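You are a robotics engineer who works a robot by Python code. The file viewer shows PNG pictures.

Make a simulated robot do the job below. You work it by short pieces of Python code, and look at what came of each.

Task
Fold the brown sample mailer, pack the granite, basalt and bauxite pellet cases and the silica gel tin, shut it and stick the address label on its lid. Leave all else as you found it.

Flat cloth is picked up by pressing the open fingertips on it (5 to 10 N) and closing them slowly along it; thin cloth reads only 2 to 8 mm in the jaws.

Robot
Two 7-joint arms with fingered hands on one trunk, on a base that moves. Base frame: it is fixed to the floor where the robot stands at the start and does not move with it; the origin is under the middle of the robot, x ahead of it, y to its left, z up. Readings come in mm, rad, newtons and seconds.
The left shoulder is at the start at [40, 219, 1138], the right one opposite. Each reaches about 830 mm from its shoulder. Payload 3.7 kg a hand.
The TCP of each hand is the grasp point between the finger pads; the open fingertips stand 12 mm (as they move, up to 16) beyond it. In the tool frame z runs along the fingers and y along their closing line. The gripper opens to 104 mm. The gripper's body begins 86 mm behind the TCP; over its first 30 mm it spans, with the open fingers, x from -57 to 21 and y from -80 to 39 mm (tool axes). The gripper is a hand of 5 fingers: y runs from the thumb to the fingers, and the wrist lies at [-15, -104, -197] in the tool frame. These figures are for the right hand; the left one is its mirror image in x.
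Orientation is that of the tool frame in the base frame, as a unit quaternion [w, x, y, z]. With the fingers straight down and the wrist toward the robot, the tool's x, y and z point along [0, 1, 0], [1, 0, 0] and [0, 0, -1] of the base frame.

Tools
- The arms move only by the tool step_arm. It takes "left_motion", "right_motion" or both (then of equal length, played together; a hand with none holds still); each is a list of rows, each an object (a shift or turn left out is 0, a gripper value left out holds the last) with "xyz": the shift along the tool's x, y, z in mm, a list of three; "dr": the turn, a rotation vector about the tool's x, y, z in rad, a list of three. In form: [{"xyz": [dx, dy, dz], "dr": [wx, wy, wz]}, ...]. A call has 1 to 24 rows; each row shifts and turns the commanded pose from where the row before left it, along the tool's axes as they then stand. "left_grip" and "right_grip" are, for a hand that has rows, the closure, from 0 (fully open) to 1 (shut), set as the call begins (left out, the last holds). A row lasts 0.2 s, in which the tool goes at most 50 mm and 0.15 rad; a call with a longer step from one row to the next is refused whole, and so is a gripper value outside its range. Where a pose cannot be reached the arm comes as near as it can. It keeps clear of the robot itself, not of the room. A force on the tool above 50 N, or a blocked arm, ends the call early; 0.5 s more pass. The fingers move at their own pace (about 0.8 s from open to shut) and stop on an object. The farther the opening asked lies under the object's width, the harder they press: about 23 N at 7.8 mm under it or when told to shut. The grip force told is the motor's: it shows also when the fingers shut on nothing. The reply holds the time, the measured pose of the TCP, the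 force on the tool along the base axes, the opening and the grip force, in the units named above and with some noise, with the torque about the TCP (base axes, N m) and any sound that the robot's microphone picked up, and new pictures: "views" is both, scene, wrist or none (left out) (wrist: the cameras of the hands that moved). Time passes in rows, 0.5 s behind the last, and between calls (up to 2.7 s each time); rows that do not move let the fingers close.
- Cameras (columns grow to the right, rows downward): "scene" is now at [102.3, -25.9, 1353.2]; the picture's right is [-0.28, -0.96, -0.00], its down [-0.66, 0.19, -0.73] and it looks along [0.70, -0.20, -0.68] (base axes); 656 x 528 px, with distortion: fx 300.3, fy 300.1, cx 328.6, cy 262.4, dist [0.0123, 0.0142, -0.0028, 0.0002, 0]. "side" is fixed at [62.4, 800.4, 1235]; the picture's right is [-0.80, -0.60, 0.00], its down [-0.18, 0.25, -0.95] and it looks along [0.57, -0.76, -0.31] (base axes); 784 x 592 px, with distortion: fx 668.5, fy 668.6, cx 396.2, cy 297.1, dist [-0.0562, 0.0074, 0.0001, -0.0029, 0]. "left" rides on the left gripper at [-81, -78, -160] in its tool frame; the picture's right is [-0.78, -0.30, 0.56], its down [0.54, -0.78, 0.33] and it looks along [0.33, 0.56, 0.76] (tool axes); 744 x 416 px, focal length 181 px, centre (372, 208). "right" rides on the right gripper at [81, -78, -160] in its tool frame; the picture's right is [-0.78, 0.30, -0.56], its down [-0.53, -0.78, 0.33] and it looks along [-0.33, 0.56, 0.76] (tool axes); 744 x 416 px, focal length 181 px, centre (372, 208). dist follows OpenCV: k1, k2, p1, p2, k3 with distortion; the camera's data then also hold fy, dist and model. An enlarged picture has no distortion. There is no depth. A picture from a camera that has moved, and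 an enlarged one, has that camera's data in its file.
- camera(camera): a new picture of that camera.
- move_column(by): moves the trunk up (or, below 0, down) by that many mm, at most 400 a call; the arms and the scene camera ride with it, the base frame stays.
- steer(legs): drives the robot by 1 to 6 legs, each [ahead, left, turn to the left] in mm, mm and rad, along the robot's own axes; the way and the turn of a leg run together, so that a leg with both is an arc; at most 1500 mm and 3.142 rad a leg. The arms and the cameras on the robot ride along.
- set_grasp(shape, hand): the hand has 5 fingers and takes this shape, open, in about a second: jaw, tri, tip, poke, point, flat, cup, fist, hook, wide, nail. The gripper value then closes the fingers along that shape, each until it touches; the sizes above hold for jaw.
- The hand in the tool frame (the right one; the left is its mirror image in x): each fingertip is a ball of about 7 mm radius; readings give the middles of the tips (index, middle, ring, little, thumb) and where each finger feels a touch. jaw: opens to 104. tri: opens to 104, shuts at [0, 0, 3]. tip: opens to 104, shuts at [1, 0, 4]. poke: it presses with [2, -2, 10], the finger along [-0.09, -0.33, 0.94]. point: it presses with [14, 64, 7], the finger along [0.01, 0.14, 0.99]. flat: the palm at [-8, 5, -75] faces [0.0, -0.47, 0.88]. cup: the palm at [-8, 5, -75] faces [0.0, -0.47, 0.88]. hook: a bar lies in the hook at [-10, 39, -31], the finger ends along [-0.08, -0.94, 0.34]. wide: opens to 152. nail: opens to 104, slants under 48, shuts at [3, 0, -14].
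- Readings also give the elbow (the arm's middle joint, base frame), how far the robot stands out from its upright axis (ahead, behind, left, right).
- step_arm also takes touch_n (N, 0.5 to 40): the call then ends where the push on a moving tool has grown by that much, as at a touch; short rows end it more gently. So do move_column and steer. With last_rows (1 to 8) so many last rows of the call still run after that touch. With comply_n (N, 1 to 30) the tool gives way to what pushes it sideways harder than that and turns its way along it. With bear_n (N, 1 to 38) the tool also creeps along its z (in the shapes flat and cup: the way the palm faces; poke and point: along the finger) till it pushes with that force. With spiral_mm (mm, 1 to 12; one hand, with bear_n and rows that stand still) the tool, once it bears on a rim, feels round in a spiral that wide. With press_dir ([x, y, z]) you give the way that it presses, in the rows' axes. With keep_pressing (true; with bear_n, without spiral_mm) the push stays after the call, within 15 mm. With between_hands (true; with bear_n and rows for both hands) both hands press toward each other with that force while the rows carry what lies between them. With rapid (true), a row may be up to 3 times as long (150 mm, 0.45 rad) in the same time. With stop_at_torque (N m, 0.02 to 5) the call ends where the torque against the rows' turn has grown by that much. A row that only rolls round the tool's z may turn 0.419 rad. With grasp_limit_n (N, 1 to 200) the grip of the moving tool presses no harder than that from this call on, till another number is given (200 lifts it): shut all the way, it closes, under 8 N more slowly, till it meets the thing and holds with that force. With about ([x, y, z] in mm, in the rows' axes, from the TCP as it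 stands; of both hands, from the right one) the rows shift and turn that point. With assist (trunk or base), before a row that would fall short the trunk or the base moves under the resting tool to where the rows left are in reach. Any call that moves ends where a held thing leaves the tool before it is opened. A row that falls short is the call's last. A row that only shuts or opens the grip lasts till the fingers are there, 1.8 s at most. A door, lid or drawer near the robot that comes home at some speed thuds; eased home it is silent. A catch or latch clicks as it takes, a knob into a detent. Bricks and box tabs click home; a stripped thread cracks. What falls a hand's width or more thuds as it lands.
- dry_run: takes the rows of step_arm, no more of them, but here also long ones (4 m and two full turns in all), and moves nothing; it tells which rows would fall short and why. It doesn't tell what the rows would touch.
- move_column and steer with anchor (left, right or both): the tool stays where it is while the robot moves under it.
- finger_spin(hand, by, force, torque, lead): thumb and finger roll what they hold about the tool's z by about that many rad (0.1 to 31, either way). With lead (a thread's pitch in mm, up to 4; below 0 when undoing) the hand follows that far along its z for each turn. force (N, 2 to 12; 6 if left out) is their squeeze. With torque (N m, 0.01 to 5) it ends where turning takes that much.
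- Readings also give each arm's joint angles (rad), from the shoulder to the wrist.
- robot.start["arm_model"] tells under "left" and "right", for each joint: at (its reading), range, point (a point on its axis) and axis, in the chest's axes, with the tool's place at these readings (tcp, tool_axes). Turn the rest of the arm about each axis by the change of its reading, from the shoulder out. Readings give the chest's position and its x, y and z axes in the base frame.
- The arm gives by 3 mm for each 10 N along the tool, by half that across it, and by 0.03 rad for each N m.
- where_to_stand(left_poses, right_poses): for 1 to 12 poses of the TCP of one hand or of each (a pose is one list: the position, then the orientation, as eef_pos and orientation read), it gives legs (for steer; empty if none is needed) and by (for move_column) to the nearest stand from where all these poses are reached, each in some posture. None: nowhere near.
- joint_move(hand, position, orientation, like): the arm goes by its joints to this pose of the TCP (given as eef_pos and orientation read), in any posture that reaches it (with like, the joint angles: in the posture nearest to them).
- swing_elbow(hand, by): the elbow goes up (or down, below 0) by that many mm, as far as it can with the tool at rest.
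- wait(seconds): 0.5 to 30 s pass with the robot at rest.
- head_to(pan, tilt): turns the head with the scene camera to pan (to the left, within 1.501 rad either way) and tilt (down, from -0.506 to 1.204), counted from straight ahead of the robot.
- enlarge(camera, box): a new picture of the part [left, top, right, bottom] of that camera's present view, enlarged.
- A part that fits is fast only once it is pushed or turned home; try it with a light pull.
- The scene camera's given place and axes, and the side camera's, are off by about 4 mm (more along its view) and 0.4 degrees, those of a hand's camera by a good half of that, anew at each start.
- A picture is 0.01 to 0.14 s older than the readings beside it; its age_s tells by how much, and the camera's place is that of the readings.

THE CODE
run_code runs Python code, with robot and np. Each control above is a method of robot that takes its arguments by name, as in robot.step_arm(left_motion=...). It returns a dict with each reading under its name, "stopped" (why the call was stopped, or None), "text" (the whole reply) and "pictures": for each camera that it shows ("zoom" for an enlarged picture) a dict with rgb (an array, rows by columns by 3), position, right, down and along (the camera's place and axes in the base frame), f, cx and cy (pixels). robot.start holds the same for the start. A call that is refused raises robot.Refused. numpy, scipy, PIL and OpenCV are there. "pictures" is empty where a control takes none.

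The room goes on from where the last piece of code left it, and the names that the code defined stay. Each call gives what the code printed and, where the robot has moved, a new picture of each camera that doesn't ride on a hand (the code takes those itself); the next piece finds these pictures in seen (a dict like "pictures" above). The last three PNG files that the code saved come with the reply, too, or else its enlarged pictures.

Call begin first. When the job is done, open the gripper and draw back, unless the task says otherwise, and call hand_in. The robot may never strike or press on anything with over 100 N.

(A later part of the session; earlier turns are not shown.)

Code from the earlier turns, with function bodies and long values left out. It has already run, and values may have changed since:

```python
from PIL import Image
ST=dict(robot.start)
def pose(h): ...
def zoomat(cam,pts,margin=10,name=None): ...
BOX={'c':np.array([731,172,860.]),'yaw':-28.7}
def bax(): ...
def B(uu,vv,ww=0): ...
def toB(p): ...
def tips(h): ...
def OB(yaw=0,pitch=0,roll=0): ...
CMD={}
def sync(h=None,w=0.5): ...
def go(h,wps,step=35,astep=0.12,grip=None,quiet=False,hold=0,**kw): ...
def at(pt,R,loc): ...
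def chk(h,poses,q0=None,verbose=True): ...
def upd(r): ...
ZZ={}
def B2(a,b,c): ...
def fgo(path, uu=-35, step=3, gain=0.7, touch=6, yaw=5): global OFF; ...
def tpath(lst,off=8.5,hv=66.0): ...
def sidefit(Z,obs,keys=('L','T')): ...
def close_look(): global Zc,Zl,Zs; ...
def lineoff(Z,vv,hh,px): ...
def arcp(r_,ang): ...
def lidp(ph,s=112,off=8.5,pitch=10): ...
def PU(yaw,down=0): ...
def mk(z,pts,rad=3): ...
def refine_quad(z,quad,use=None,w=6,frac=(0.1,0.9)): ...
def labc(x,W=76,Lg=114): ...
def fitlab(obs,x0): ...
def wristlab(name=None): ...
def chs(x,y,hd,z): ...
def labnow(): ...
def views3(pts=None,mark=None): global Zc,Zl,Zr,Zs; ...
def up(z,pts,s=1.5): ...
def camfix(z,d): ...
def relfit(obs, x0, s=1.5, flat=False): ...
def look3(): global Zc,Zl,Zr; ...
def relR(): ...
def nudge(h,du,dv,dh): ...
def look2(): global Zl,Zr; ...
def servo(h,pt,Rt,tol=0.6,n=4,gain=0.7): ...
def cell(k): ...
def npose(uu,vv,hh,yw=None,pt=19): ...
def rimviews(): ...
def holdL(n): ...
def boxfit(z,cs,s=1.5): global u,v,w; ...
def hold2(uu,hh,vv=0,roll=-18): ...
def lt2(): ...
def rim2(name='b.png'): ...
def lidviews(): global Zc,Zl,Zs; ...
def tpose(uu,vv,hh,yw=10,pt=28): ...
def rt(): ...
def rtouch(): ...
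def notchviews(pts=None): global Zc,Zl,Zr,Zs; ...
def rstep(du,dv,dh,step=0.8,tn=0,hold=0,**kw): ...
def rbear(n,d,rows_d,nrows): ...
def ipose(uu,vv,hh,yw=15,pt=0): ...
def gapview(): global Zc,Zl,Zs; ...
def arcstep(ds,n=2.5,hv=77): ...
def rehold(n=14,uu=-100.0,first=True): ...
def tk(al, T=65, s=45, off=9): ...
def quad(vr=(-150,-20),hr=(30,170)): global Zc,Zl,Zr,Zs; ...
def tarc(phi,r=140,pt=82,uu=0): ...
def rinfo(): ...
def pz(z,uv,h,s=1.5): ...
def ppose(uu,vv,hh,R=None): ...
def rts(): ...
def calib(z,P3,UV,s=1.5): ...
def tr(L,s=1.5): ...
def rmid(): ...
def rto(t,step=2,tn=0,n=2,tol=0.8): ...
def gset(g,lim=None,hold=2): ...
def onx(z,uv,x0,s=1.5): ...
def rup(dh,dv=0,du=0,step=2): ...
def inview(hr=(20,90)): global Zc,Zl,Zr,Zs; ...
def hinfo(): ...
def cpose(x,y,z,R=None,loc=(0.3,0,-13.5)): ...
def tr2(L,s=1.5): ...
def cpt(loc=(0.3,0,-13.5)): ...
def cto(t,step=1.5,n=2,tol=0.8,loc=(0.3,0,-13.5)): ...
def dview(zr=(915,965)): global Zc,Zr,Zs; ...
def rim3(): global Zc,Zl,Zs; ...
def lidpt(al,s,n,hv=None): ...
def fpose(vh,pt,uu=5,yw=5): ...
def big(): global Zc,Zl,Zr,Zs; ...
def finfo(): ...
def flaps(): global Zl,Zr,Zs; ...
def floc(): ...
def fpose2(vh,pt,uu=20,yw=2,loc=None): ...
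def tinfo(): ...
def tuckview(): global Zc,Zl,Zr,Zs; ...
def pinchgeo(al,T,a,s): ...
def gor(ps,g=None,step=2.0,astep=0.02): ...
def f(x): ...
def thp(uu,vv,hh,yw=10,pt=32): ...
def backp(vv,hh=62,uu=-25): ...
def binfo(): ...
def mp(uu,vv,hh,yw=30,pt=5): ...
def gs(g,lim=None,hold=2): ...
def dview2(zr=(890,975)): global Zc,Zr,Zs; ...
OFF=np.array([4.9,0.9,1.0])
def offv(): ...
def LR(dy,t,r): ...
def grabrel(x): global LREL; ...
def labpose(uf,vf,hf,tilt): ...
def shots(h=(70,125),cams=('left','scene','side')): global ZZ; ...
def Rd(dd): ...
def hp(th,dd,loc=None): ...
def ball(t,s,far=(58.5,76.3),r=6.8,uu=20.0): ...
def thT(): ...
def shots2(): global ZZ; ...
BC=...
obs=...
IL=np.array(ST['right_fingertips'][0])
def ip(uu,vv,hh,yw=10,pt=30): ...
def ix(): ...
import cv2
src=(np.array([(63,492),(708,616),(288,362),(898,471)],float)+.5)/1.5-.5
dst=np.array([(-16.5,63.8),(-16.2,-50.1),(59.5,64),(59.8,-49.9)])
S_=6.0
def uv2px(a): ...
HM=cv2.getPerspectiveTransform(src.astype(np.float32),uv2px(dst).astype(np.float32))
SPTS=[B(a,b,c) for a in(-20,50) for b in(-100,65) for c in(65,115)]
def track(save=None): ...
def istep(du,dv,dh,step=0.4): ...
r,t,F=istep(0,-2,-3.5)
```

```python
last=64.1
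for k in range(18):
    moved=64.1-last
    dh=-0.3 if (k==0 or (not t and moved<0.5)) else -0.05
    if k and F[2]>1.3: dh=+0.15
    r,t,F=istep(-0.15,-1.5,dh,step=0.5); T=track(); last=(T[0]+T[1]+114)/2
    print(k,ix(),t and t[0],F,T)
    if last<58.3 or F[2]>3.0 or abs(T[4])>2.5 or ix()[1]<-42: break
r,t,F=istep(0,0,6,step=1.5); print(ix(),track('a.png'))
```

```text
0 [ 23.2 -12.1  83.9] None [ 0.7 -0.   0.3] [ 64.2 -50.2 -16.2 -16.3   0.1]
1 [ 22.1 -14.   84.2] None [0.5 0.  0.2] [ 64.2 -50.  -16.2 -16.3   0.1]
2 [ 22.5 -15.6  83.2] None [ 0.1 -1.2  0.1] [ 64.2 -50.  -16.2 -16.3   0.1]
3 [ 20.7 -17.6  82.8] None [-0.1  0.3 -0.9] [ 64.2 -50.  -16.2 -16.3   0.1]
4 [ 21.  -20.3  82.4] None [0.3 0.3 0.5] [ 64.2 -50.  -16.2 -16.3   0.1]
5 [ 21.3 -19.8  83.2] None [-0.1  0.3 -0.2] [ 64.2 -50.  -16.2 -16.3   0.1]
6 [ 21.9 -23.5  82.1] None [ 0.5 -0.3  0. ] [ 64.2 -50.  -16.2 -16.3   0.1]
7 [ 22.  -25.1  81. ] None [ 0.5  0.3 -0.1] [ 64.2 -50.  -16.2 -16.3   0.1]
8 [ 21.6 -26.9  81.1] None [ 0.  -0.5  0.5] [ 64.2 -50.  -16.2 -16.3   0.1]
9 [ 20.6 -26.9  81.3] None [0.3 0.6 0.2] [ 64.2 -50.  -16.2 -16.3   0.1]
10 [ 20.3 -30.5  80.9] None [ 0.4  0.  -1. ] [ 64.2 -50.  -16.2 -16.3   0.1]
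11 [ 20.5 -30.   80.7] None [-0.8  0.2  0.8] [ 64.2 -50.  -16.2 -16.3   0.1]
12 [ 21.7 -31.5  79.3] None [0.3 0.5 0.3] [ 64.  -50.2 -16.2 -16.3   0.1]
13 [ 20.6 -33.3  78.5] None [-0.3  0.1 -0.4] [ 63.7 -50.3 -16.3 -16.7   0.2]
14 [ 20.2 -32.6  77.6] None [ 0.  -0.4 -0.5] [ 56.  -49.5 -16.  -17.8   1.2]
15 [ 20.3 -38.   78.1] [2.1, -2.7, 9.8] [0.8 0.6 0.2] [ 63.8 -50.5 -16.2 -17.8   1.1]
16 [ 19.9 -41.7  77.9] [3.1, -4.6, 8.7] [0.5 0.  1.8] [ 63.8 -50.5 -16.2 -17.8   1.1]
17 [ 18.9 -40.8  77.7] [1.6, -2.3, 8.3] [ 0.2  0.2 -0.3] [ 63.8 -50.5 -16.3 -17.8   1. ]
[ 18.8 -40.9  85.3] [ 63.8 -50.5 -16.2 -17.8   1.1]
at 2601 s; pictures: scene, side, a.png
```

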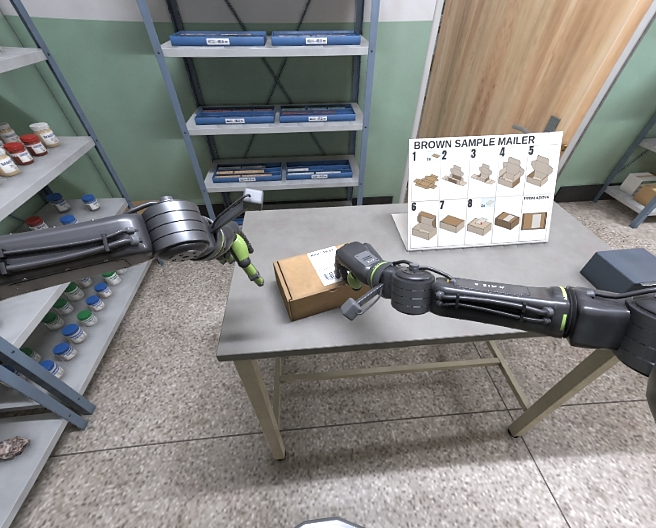

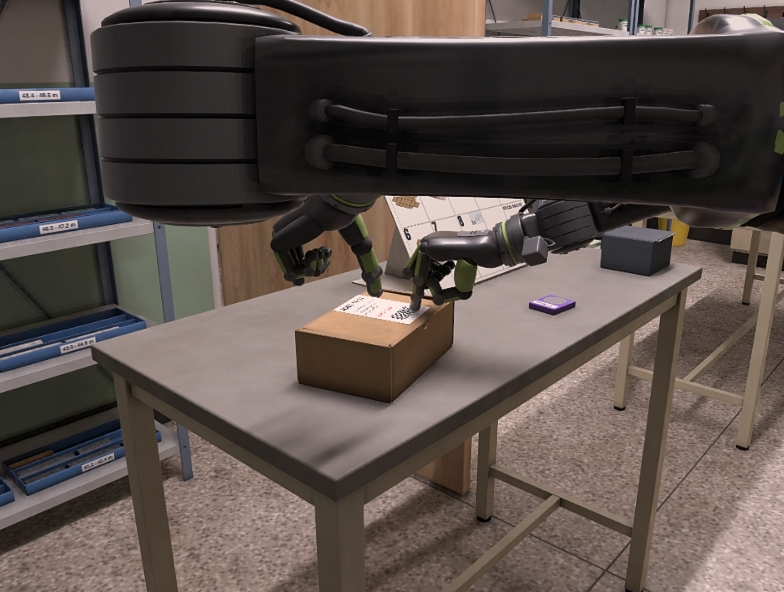

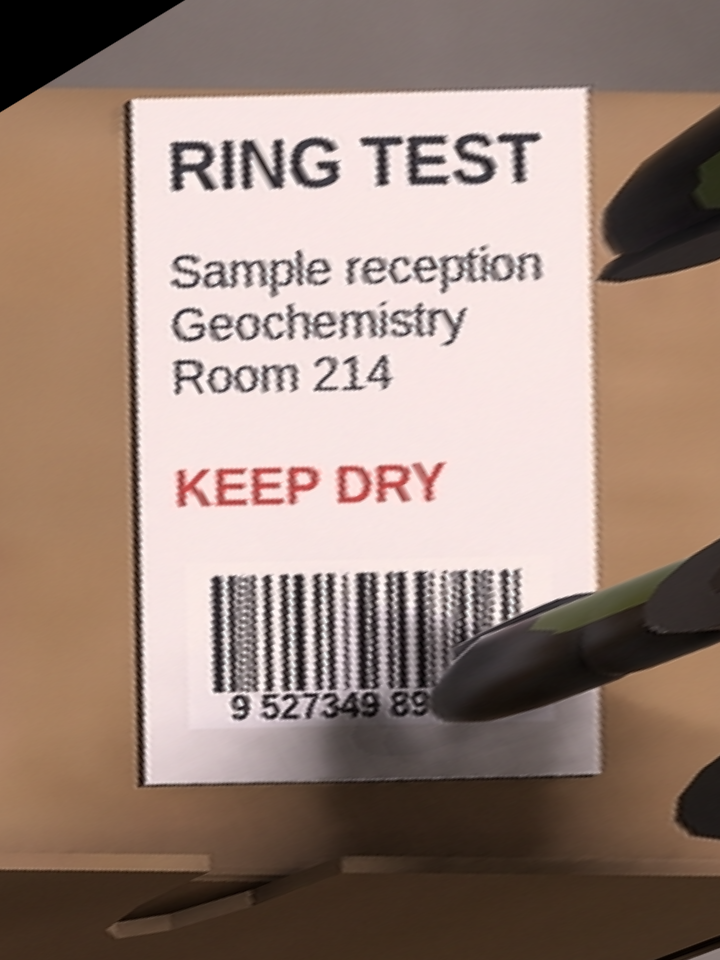

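```python
go('right',[ip(28,-40,100),ip(30,76,100)],step=10,hold=0,quiet=True)
go('right',[ip(30,76,82.2)],step=2,hold=2,quiet=True); print(ix(),ST['right_mean force'],ST.get('right_touch'))
pts=[B(a,b,c) for a in(0,60) for b in(40,90) for c in(70,105)]
z=zoomat('side',pts,2,'a.png'); z=zoomat('left',pts,2,'b.png')
```

```text
[28.3 73.  80.6] [0.04, -0.26, -0.42] None
at 2606 s; pictures: scene, side, a.png, b.png
```

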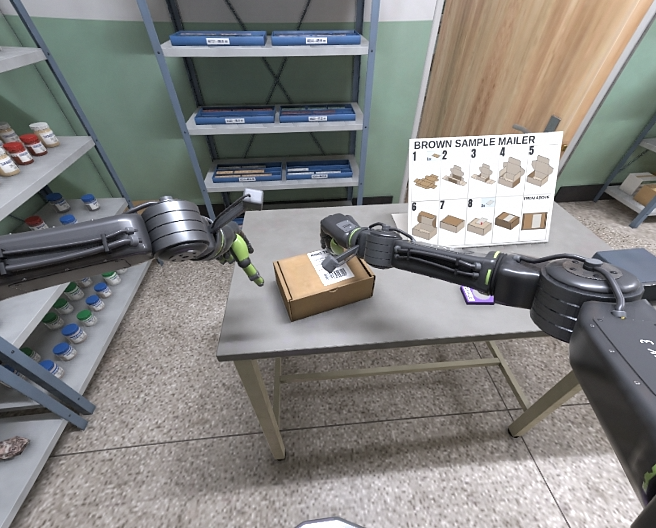

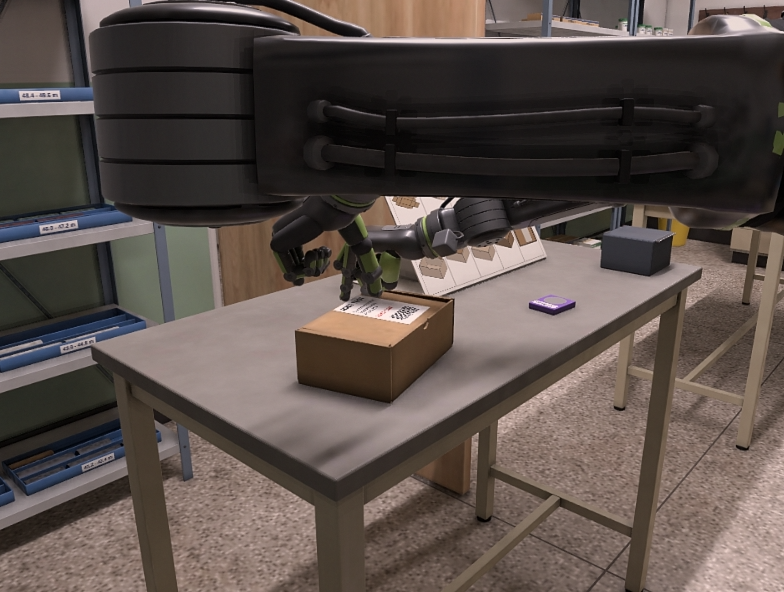

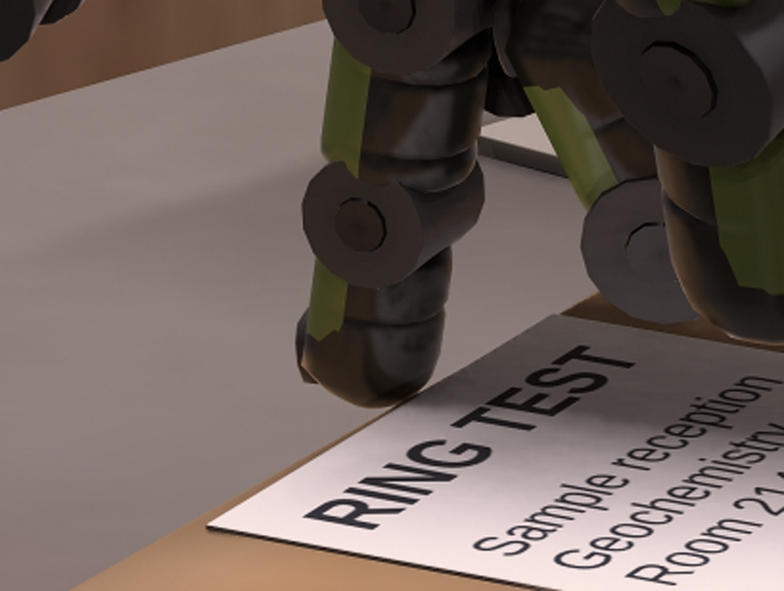

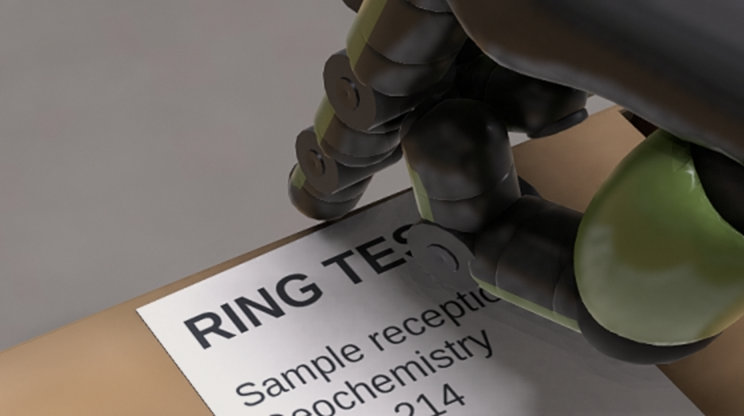

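```python
print(track())
for k in range(11):
    r,t,F=istep(0,-1.0,0.2 if (k and F[2]>1.5) else 0,step=0.35); T=track()
    print(k,ix(),t and t[0],F,T)
    if T[1]<-56 or F[2]>3.5 or abs(F[1])>2.0 or abs(T[4])>3: break
r,t,F=istep(0,0,6,step=1.5); print(ix(),track('a.png'))
```

```text
[ 63.8 -50.5 -16.2 -17.8   1.1]
0 [28.8 70.9 81. ] None [-0.2  0.7  0.7] [ 63.8 -50.5 -16.2 -18.    1.2]
1 [28.7 71.4 79. ] [3.3, -5.1, 6.1] [-0.4  0.5  0.6] [ 63.8 -50.5 -16.2 -18.    1.2]
2 [28.7 70.  79.1] [2.8, -5.3, 6.0] [0.8 1.1 0.3] [ 55.  -50.5 -16.2 -18.    1.2]
3 [28.8 69.6 79.4] [2.9, -3.6, 5.0] [-0.   1.3  1.2] [ 55.  -50.5 -16.2 -18.    1.2]
4 [29.9 67.7 78.1] [3.6, -5.6, 5.2] [0.2 1.4 0.6] [ 62.  -52.2 -16.3 -17.8   1. ]
5 [29.2 65.6 79.9] [3.2, -4.5, 6.3] [0.6 1.1 1.2] [ 60.8 -53.3 -16.3 -17.7   0.9]
6 [28.6 63.6 80.9] [3.0, -5.5, 6.4] [-0.1  0.8  2.4] [ 60.8 -53.3 -16.3 -17.7   0.9]
7 [30.  58.4 79.6] [4.5, -6.8, 7.6] [0.2 1.  2.4] [ 60.7 -53.5 -16.3 -17.7   0.9]
8 [28.5 57.6 80.5] [3.6, -6.3, 6.0] [-0.2 -0.5  2.1] [ 60.7 -53.5 -16.3 -17.8   1. ]
9 [28.6 60.3 80.9] [3.4, -3.8, 7.9] [ 0.  -0.8  1.1] [ 60.7 -53.5 -16.3 -17.7   0.9]
10 [27.9 63.3 80. ] [1.6, -0.1, 8.8] [0.6 0.5 1.9] [ 60.7 -53.5 -16.3 -17.7   0.9]
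[28.2 60.2 86.5] [ 60.7 -53.7 -16.5 -17.7   0.8]
at 2618 s; pictures: scene, side, a.png
```

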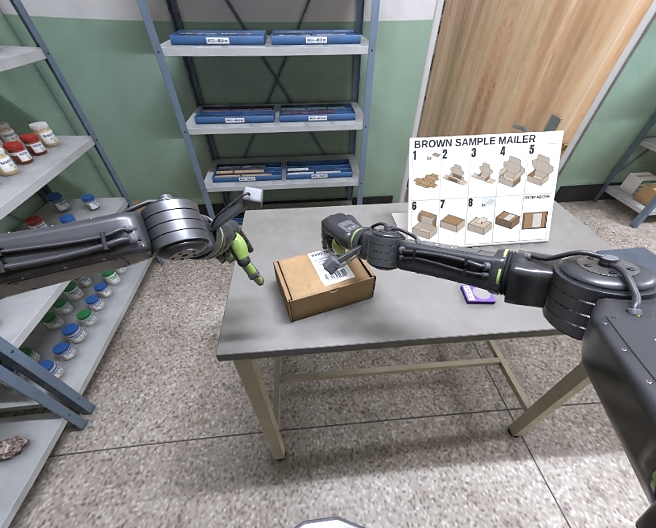

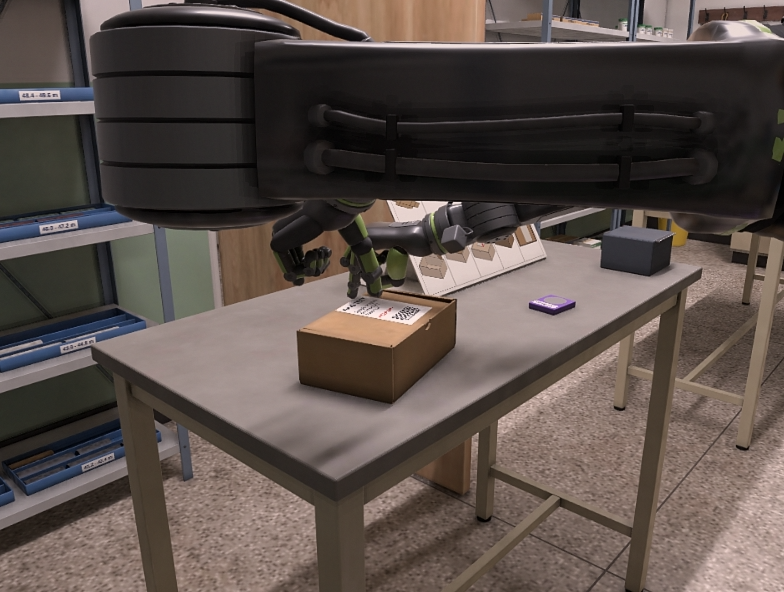

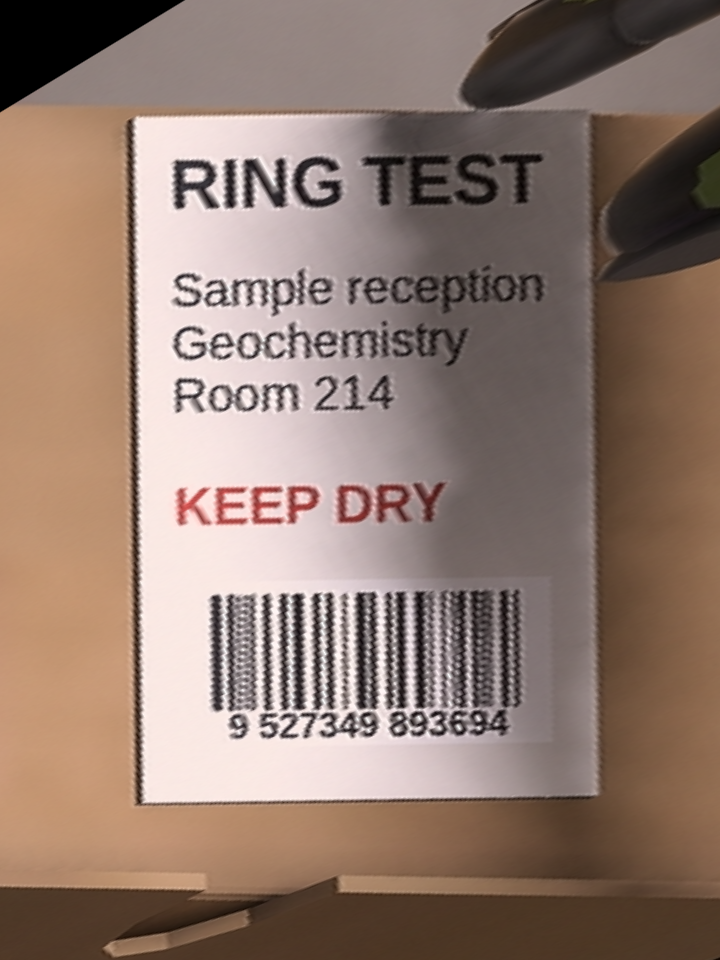

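```python
u_,v_,w_=bax(); BOX['c']=BOX['c']-3.2*v_; BOX['yaw']-=0.35; u,v,w=bax()
def lidh(vv): return 73.4+(vv+50)*0.0325
def dab(uu,vv,F=6,hold=5):
    go('right',[ip(uu,vv,lidh(vv)+18)],step=12,quiet=True)
    r=go('right',[ip(uu,vv,lidh(vv)+1)],step=1.2,quiet=True,touch_n=1.5)
    h0=ix()
    r=upd(robot.step_arm(right_motion=[{}]*hold,bear_n=F)); 
    Fm=ST['right_mean force']; h1=ix(); sync('right',0)
    p,R=CMD['right']; go('right',(p+[0,0,16],R),step=4,quiet=True)
    print((uu,vv),'touch',h0,'pressed',h1,'F',Fm,r['stopped'])
go('right',[ip(28,62,100)],step=5,quiet=True)
dab(21,7,5,10)
print(track('a.png'))
```

```text
R p=[653.2 107.  959.5] F=[ 0.   0.6 -0.7] gap=0.1 gf=0.2 |  
     err [-4.4  0.7 -3.3] 0.2
R p=[597.4 102.  954.2] F=[ 0.2 -0.7  0.1] gap=0.1 gf=0.1 |  
     err [-4.8 -0.8 -1.8] 0.2
R p=[598.5 102.5 943.2] F=[-0.1 -0.8  0.9] gap=0.1 gf=0.1 |  right_touch: [[2.2, -2.3, 8.0], -, -, -, -] / stopped in row 12 (right hand): the force on the tool changed by as much as was asked; the commanded pose now lies on the row's line, as far along as the tool got
     err [-3.7 -0.3  4.2] 0.1
(21, 7) touch [20.9  2.3 79.8] pressed [20.4  2.6 78.4] F [-1.21, -0.49, 3.74] None
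[ 60.8 -53.7 -16.5 -17.7   0.8]
at 2627 s; pictures: scene, side, a.png
```

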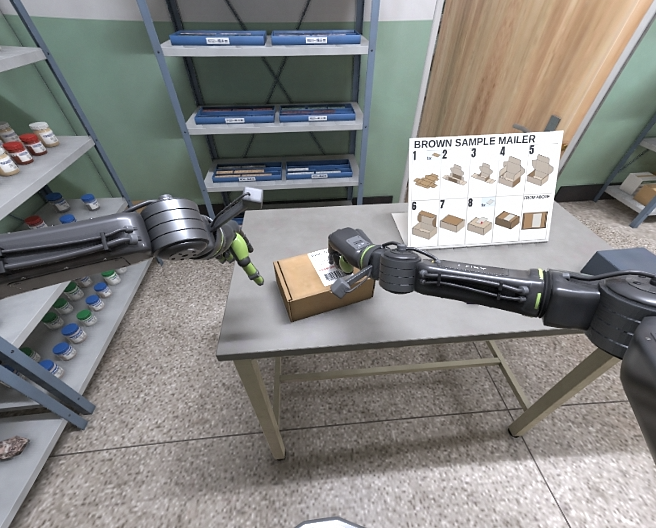

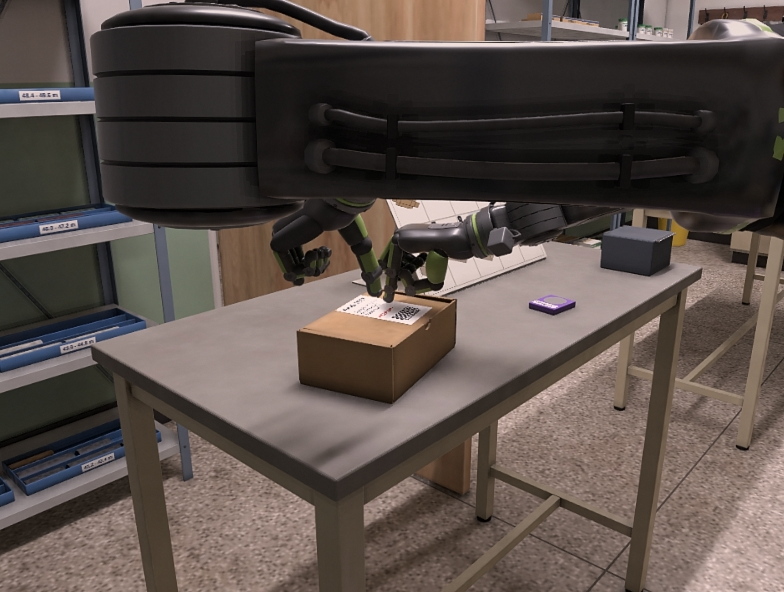

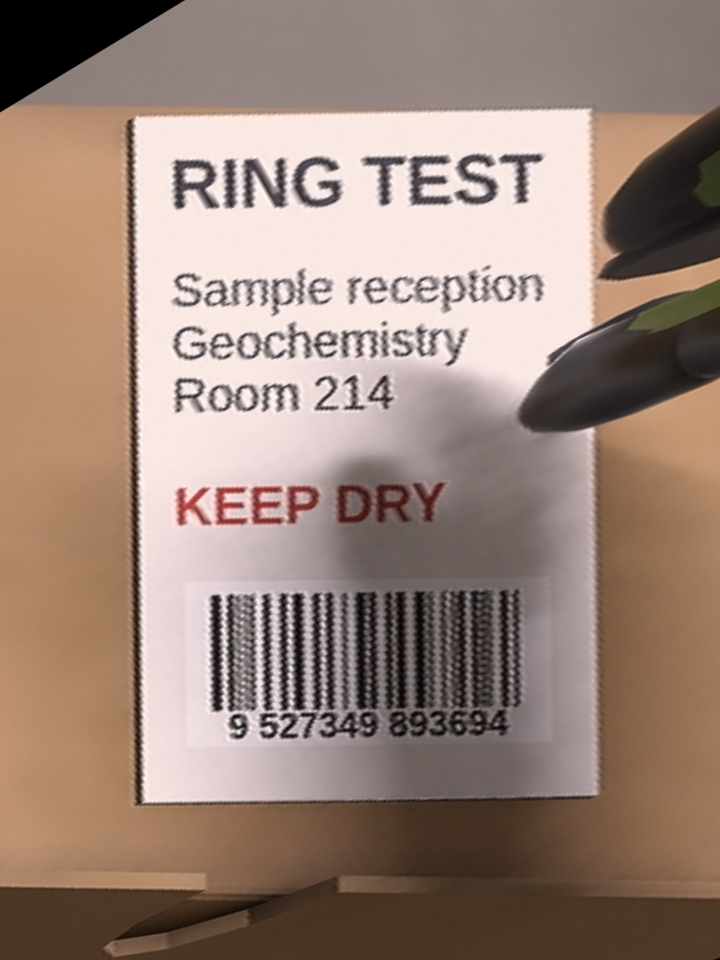

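```python
sync('right')
dab(21,7,11,14)
for uu,vv in [(21,-38),(-6,-38),(-7,7),(-8,52),(20,52),(47,52),(48,7),(49,-38)]:
    dab(uu,vv,8,9)
    T=track(); print('   ',T)
    if abs(T[1]+53.6)>2 or abs(T[2]+16.5)>2: break
print(track('a.png'))
```

```text
R p=[602.7 101.4 942.1] F=[ 0.4 -0.2  2.1] gap=0.1 gf=0.0 |  right_touch: [[1.9, -3.7, 8.2], -, -, -, -] / stopped in row 14 (right hand): the force on the tool changed by as much as was asked; the commanded pose now lies on the row's line, as far along as the tool got
     err [ 0.5 -1.4  3.1] 0.3
R p=[604.2 102.4 950.6] F=[ 0.2  0.2 -0.1] gap=0.1 gf=0.2 |  
     err [-0.4  0.5 -6.3] 0.6
(21, 7) touch [22.2  6.2 78.2] pressed [21.2 10.  77.4] F [-2.61, -0.82, 9.47] None
R p=[556.7  94.  948.7] F=[-0.5 -0.8  0.2] gap=0.1 gf=0.1 |  
     err [-1.3 -0.3 -5.9] 0.4
R p=[557.5  92.9 941.7] F=[0.2 0.3 0.4] gap=0.1 gf=0.0 |  right_touch: [[1.5, -1.8, 7.7], -, -, -, -] / stopped in row 9 (right hand): the force on the tool changed by as much as was asked; the commanded pose now lies on the row's line, as far along as the tool got
     err [-0.5 -1.4  4.1] 0.5
R p=[559.3  94.6 951. ] F=[-0.6  0.7  0.2] gap=0.1 gf=0.1 |  
     err [ 1.5  0.7 -4.8] 0.4
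(21, -38) touch [ 21.7 -39.3  78.7] pressed [ 20.8 -38.8  76.8] F [-1.73, -0.18, 6.63] None
    [ 62.5 -51.7 -16.7 -17.8   0.8]
R p=[553.3 120.9 947.3] F=[ 0.5 -0.6  1.4] gap=0.1 gf=0.1 |  
     err [ 0.4  0.1 -7.3] 0.5
R p=[553.7 119.2 941.8] F=[-0.6  0.8  1.1] gap=0.1 gf=0.1 |  right_touch: [[2.7, -2.1, 8.0], -, -, -, -] / stopped in row 10 (right hand): the force on the tool changed by as much as was asked; the commanded pose now lies on the row's line, as far along as the tool got
     err [ 0.8 -1.6  4.2] 0.5
R p=[555.2 118.6 951.1] F=[-1.1  0.6 -0.8] gap=0.1 gf=0.1 |  
     err [ 1.2 -3.1 -5.3] 0.5
(-6, -38) touch [ -4.7 -39.3  78.1] pressed [ -7.1 -38.5  76.7] F [-1.89, 0.48, 6.95] None
    [ 62.7 -52.  -16.5 -17.8   0.9]
R p=[599.3 128.4 950.6] F=[ 0.  -0.5  0. ] gap=0.1 gf=0.1 |  
     err [ 2.4 -1.8 -5.4] 0.7
R p=[597.7 128.9 943.5] F=[-0.6  0.1  2.1] gap=0.1 gf=0.0 |  right_touch: [[1.8, -3.3, 8.8], -, -, -, -] / stopped in row 10 (right hand): the force on the tool changed by as much as was asked; the commanded pose now lies on the row's line, as far along as the tool got
     err [ 0.8 -1.3  4.5] 0.7
R p=[601.6 126.7 953.1] F=[ 0.  -0.6 -0.4] gap=0.1 gf=0.0 |  
     err [ 2.1 -0.7 -5.2] 0.6
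(-7, 7) touch [-5.9  5.8 79.8] pressed [-4.9  8.8 79.4] F [-2.45, -0.08, 6.66] None
    [ 62.7 -51.8 -16.5 -17.8   0.9]
R p=[642.  139.4 952.1] F=[-0.1 -0.3  0.2] gap=0.1 gf=0.0 |  
     err [ 1.1 -0.3 -5.4] 0.6
R p=[640.4 141.  944.4] F=[ 0.3 -1.3  1.4] gap=0.1 gf=0.0 |  right_touch: [[1.8, -1.5, 8.1], -, -, -, -] / stopped in row 9 (right hand): the force on the tool changed by as much as was asked; the commanded pose now lies on the row's line, as far along as the tool got
     err [-0.5  1.3  3.9] 0.8
(-8, 52) touch [-10.2  51.2  81.1] pressed [-8.9 51.6 78.9] F [-1.33, -0.48, 6.7] None
    [ 62.7 -51.7 -16.5 -17.7   0.8]
R p=[646.8 112.1 943.7] F=[-0.9 -0.8  1.8] gap=0.1 gf=0.0 |  right_touch: [[1.9, -2.2, 7.7], -, -, -, -] / stopped in row 10 (right hand): the force on the tool changed by as much as was asked; the commanded pose now lies on the row's line, as far along as the tool got
     err [ 0.6 -0.1  3.2] 0.3
R p=[646.9 111.6 953.9] F=[ 0.1 -0.7 -0.6] gap=0.1 gf=0.1 |  
     err [-0.5 -0.1 -6. ] 0.4
(20, 52) touch [19.8 52.3 80.9] pressed [20.3 52.8 81.2] F [-1.02, -0.62, 6.58] None
    [ 62.7 -51.7 -16.7 -17.8   0.8]
R p=[652.2  84.5 952.4] F=[ 0.4 -0.6  0. ] gap=0.1 gf=0.2 |  
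     err [ 0.9 -1.2 -5.1] 0.6
R p=[652.   84.8 944.7] F=[-0.8 -0.9  1.2] gap=0.1 gf=0.1 |  right_touch: [[1.3, -2.4, 7.6], -, -, -, -] / stopped in row 9 (right hand): the force on the tool changed by as much as was asked; the commanded pose now lies on the row's line, as far along as the tool got
     err [ 0.7 -0.9  4.2] 0.7
R p=[653.5  84.7 953.3] F=[-0.3 -0.2 -0.3] gap=0.1 gf=0.0 |  
     err [-0.3 -0.8 -6.6] 0.3
(47, 52) touch [47.8 52.  81.1] pressed [47.6 55.7 80. ] F [-1.72, -0.48, 6.27] None
    [ 62.7 -51.5 -16.7 -17.8   0.8]
[ 62.7 -51.5 -16.7 -17.8   0.8]
at 2676 s; pictures: scene, side, a.png
```

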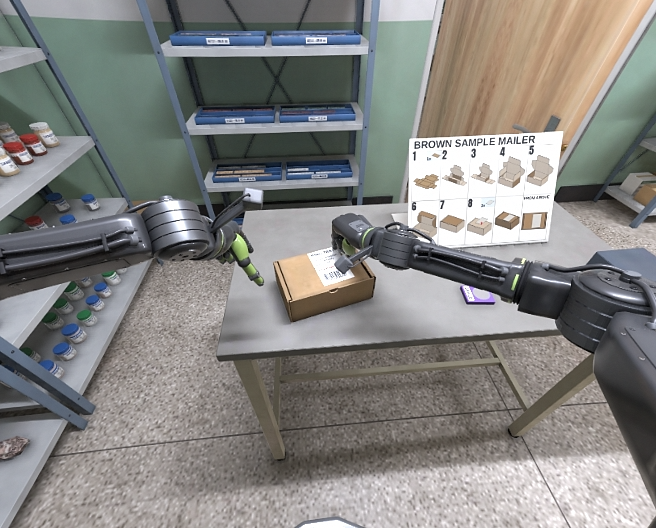

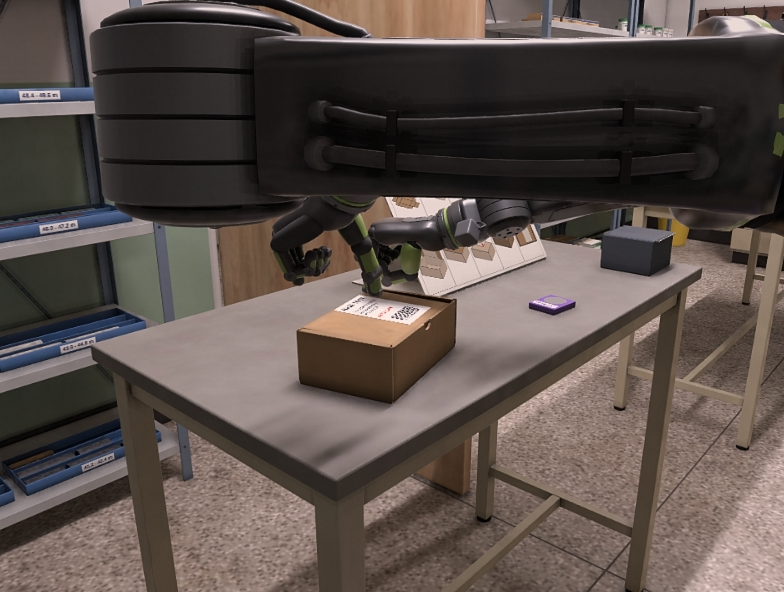

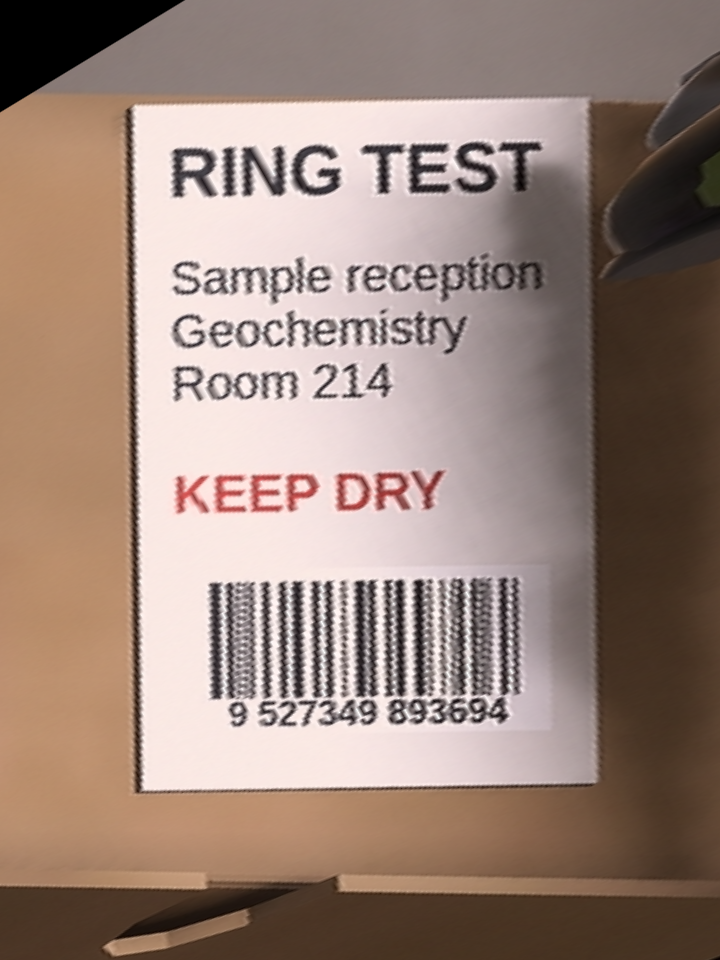

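```python
def dab2(uu,vv,F=8,lean=-0.3,hold=9):
    go('right',[ip(uu,vv,lidh(vv)+22)],step=12,quiet=True,hold=1); sync('right')
    r=go('right',[ip(uu,vv,lidh(vv)+1)],step=1.2,quiet=True,touch_n=1.5)
    h0=ix(); p,R=pose('right'); d=lean*v-w; d=R.T@(d/np.linalg.norm(d))
    r=upd(robot.step_arm(right_motion=[{}]*hold,bear_n=F,press_dir=[float(a) for a in d]))
    Fm=np.array(ST['right_mean force']); h1=ix(); sync('right',0)
    p,R=CMD['right']; go('right',(p+[0,0,22],R),step=4,quiet=True); sync('right')
    print((uu,vv),'touch',h0,'pressed',h1,'F(uvh)',np.round([Fm@u,Fm@v,Fm[2]],1),r['stopped'],track())
sync('right')
dab2(48,9)
dab2(49,-36)
dab2(21,9,F=11,lean=-0.3,hold=12)
print(track('a.png'))
```

```text
R p=[609.3  77.4 943.1] F=[-1.7  0.1  2.7] gap=0.1 gf=0.1 |  right_touch: [[2.2, -1.8, 7.8], -, -, -, -] / stopped in row 18 (right hand): the force on the tool changed by as much as was asked; the commanded pose now lies on the row's line, as far along as the tool got
     err [0.  0.8 4. ] 0.3
R p=[607.2  75.5 957.2] F=[ 0.1 -0.3 -0.2] gap=0.1 gf=0.1 |  
     err [-0.4 -1.5 -6. ] 0.7
(48, 9) touch [46.6  9.2 79.7] pressed [46.2  7.5 79. ] F(uvh) [ 0.2 -0.1  6.8] None [ 62.7 -51.5 -16.7 -17.8   0.8]
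R p=[565.8  65.3 941. ] F=[-0.2 -0.4  0.6] gap=0.1 gf=0.1 |  right_touch: [[2.2, -3.7, 7.8], -, -, -, -] / stopped in row 18 (right hand): the force on the tool changed by as much as was asked; the commanded pose now lies on the row's line, as far along as the tool got
     err [ 0.5 -1.8  3.4] 0.4
(49, -36) touch [ 51.3 -37.6  76.6] pressed [ 50.  -37.1  76.7] F(uvh) [0.7 0.4 6.9] None [ 60.7 -53.5 -16.5 -17.7   0.8]
R p=[605.3 103.2 943.3] F=[-0.1  0.   0.9] gap=0.1 gf=0.0 |  right_touch: [[2.0, -1.7, 7.2], -, -, -, -] / stopped in row 16 (right hand): the force on the tool changed by as much as was asked; the commanded pose now lies on the row's line, as far along as the tool got
     err [1.1 0.1 4.2] 0.1
R p=[603.3 102.6 955.5] F=[ 0.7 -1.  -0.8] gap=0.1 gf=0.0 |  
     err [-1.1 -2.5 -8.7] 0.8
(21, 9) touch [21.3 10.1 79.9] pressed [17.9  8.8 78.4] F(uvh) [ 0.9 -0.2  9.9] None [ 60.7 -53.7 -16.5 -17.7   0.8]
[ 60.7 -53.7 -16.5 -17.7   0.8]
at 2708 s; pictures: scene, side, a.png
```

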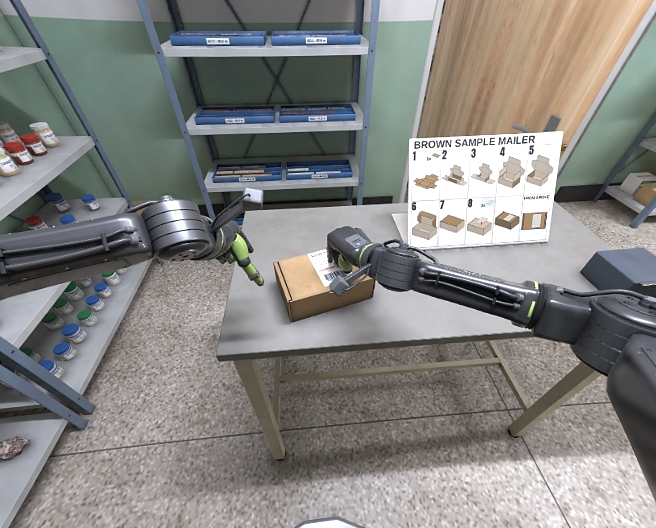

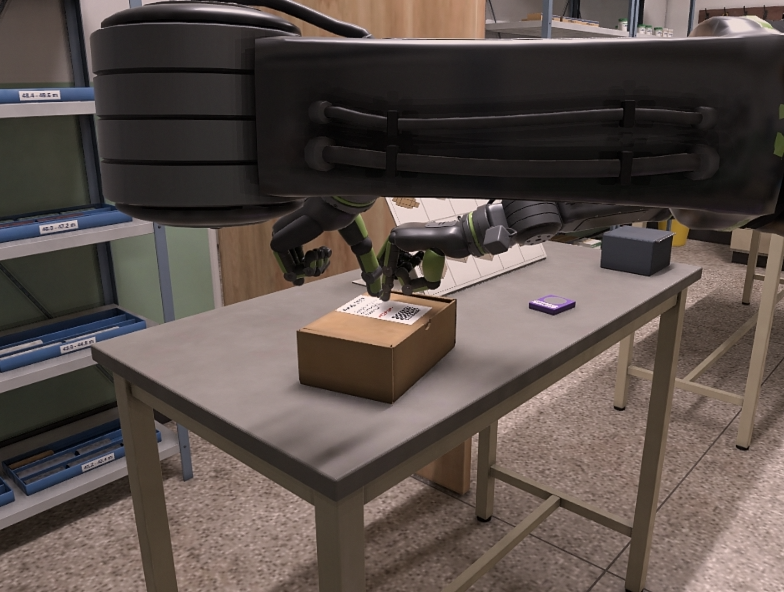

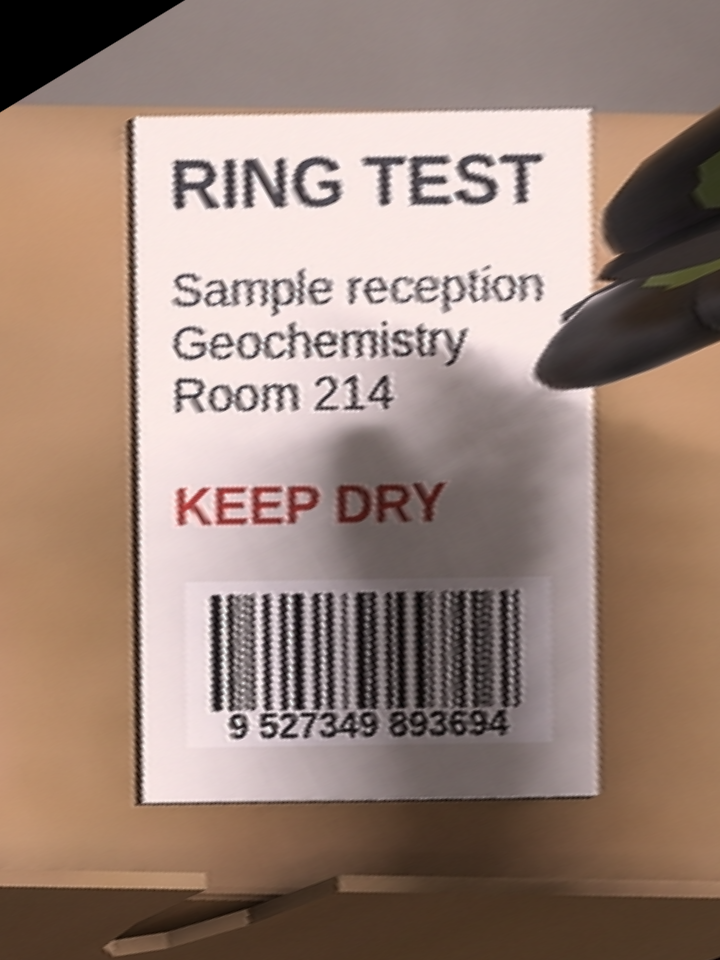

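```python
go('right',[ip(74,7,lidh(7)+20)],step=10,quiet=True,hold=1); sync('right')
r=go('right',[ip(74,7,lidh(7))],step=0.8,quiet=True,touch_n=1.0); print(ix(),track())
for k in range(6):
    p,R=pose('right'); dr_=R.T@(-4*u); pd=R.T@(-w)
    r=upd(robot.step_arm(right_motion=[{'xyz':[float(a) for a in dr_/6]}]*6,bear_n=2,press_dir=[float(a) for a in pd]))
    F=np.array(ST['right_wrist_force']); print(ix(),np.round([F@u,F@v,F[2]],1),track(),r['stopped'])
sync('right',0); p,R=CMD['right']; go('right',(p+[0,0,25],R),step=4,quiet=True); sync('right')
print(track('a.png'))
```

```text
R p=[611.4  52.6 943.3] F=[-0.3  0.6  2. ] gap=0.1 gf=0.2 |  right_touch: [[2.1, -2.1, 8.5], -, -, -, -] / stopped in row 22 (right hand): the force on the tool changed by as much as was asked; the commanded pose now lies on the row's line, as far along as the tool got
     err [-0.8  1.9  5.3] 0.1
[72.1  6.3 79.8] [ 60.7 -53.5 -16.5 -17.7   0.8]
[68.8  5.7 78.3] [0.3 0.3 1. ] [ 60.7 -53.5 -16.5 -17.7   0.8] None
[64.1  6.6 78.2] [ 1.3 -0.1  3.2] [ 60.7 -53.5 -16.5 -17.7   0.8] None
[59.4  5.9 79.2] [ 0.6 -0.1  1.5] [ 60.5 -53.8 -20.  -21.2   0.8] None
[55.9  3.9 79.3] [ 0.7 -0.4  0.6] [ 60.5 -53.8 -20.  -21.2   0.8] None
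[50.2  8.8 78.5] [0.9 0.6 1. ] [ 60.5 -53.8 -20.  -21.2   0.8] None
[46.8  0.7 78.4] [0.1 0.6 2.6] [ 60.5 -53.8 -20.  -21.2   0.8] None
[ 60.5 -53.8 -20.  -21.2   0.8]
at 2728 s; pictures: scene, side, a.png
```

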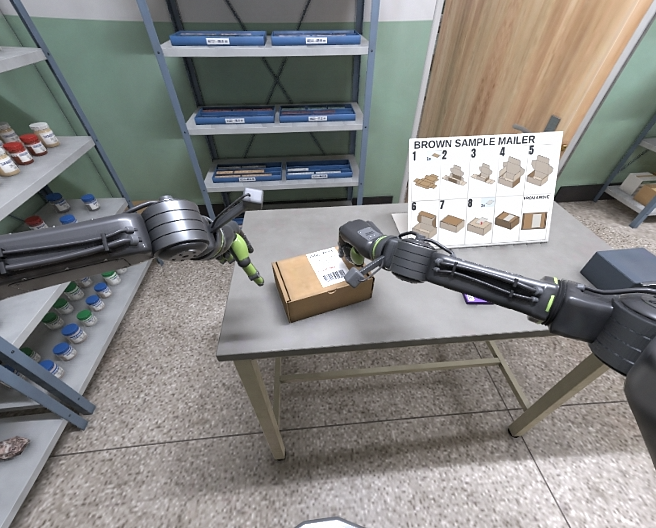

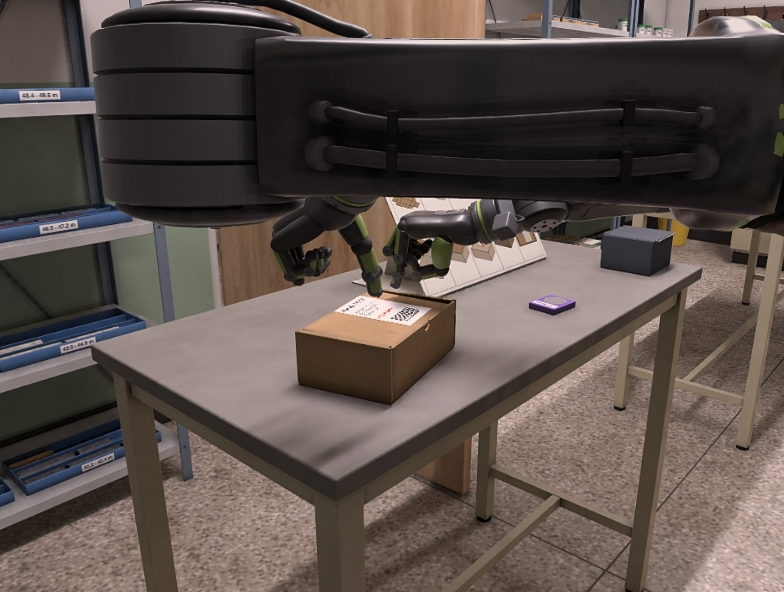

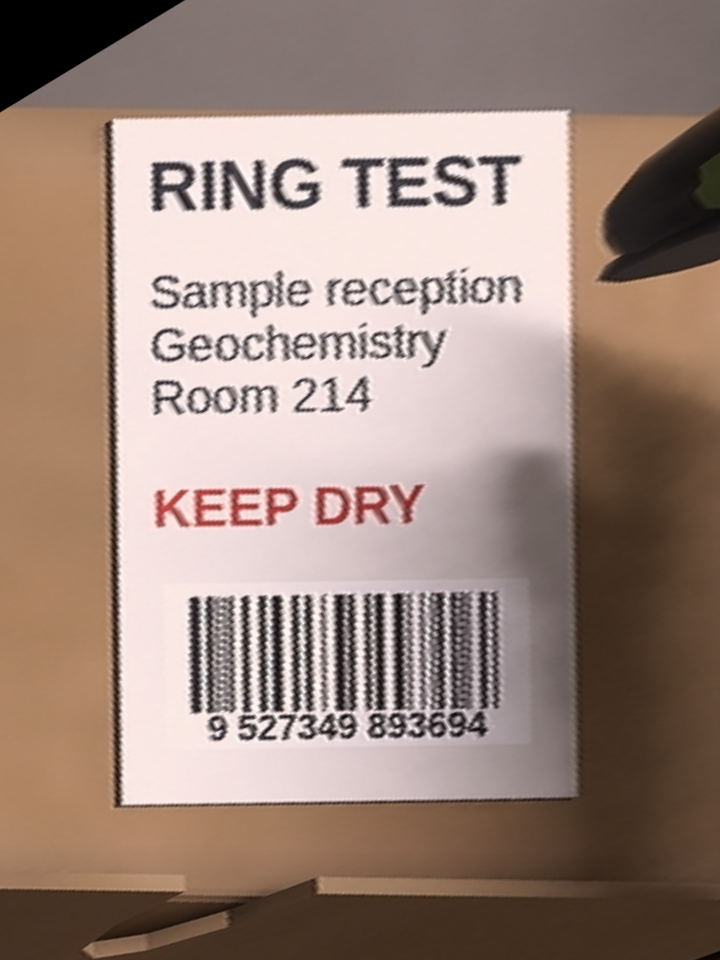

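```python
BOX['c']=BOX['c']-3.5*u
go('right',[ip(60,-20,170),(B(150,-150,230),OB(0,30))],step=20,astep=0.06,hold=1)
upd(robot.set_grasp(shape='jaw',hand='right')); sync()
shots((0,85))
```

```text
R p=[ 471.4  -44.1 1087.2] F=[ 0.7  0.7 -0.1] gap=0.1 gf=0.1 |  
     err [-0.3 -1.  -2.8] 0.2
at 2735 s; pictures: scene, side, a.png, b.png, c.png
```

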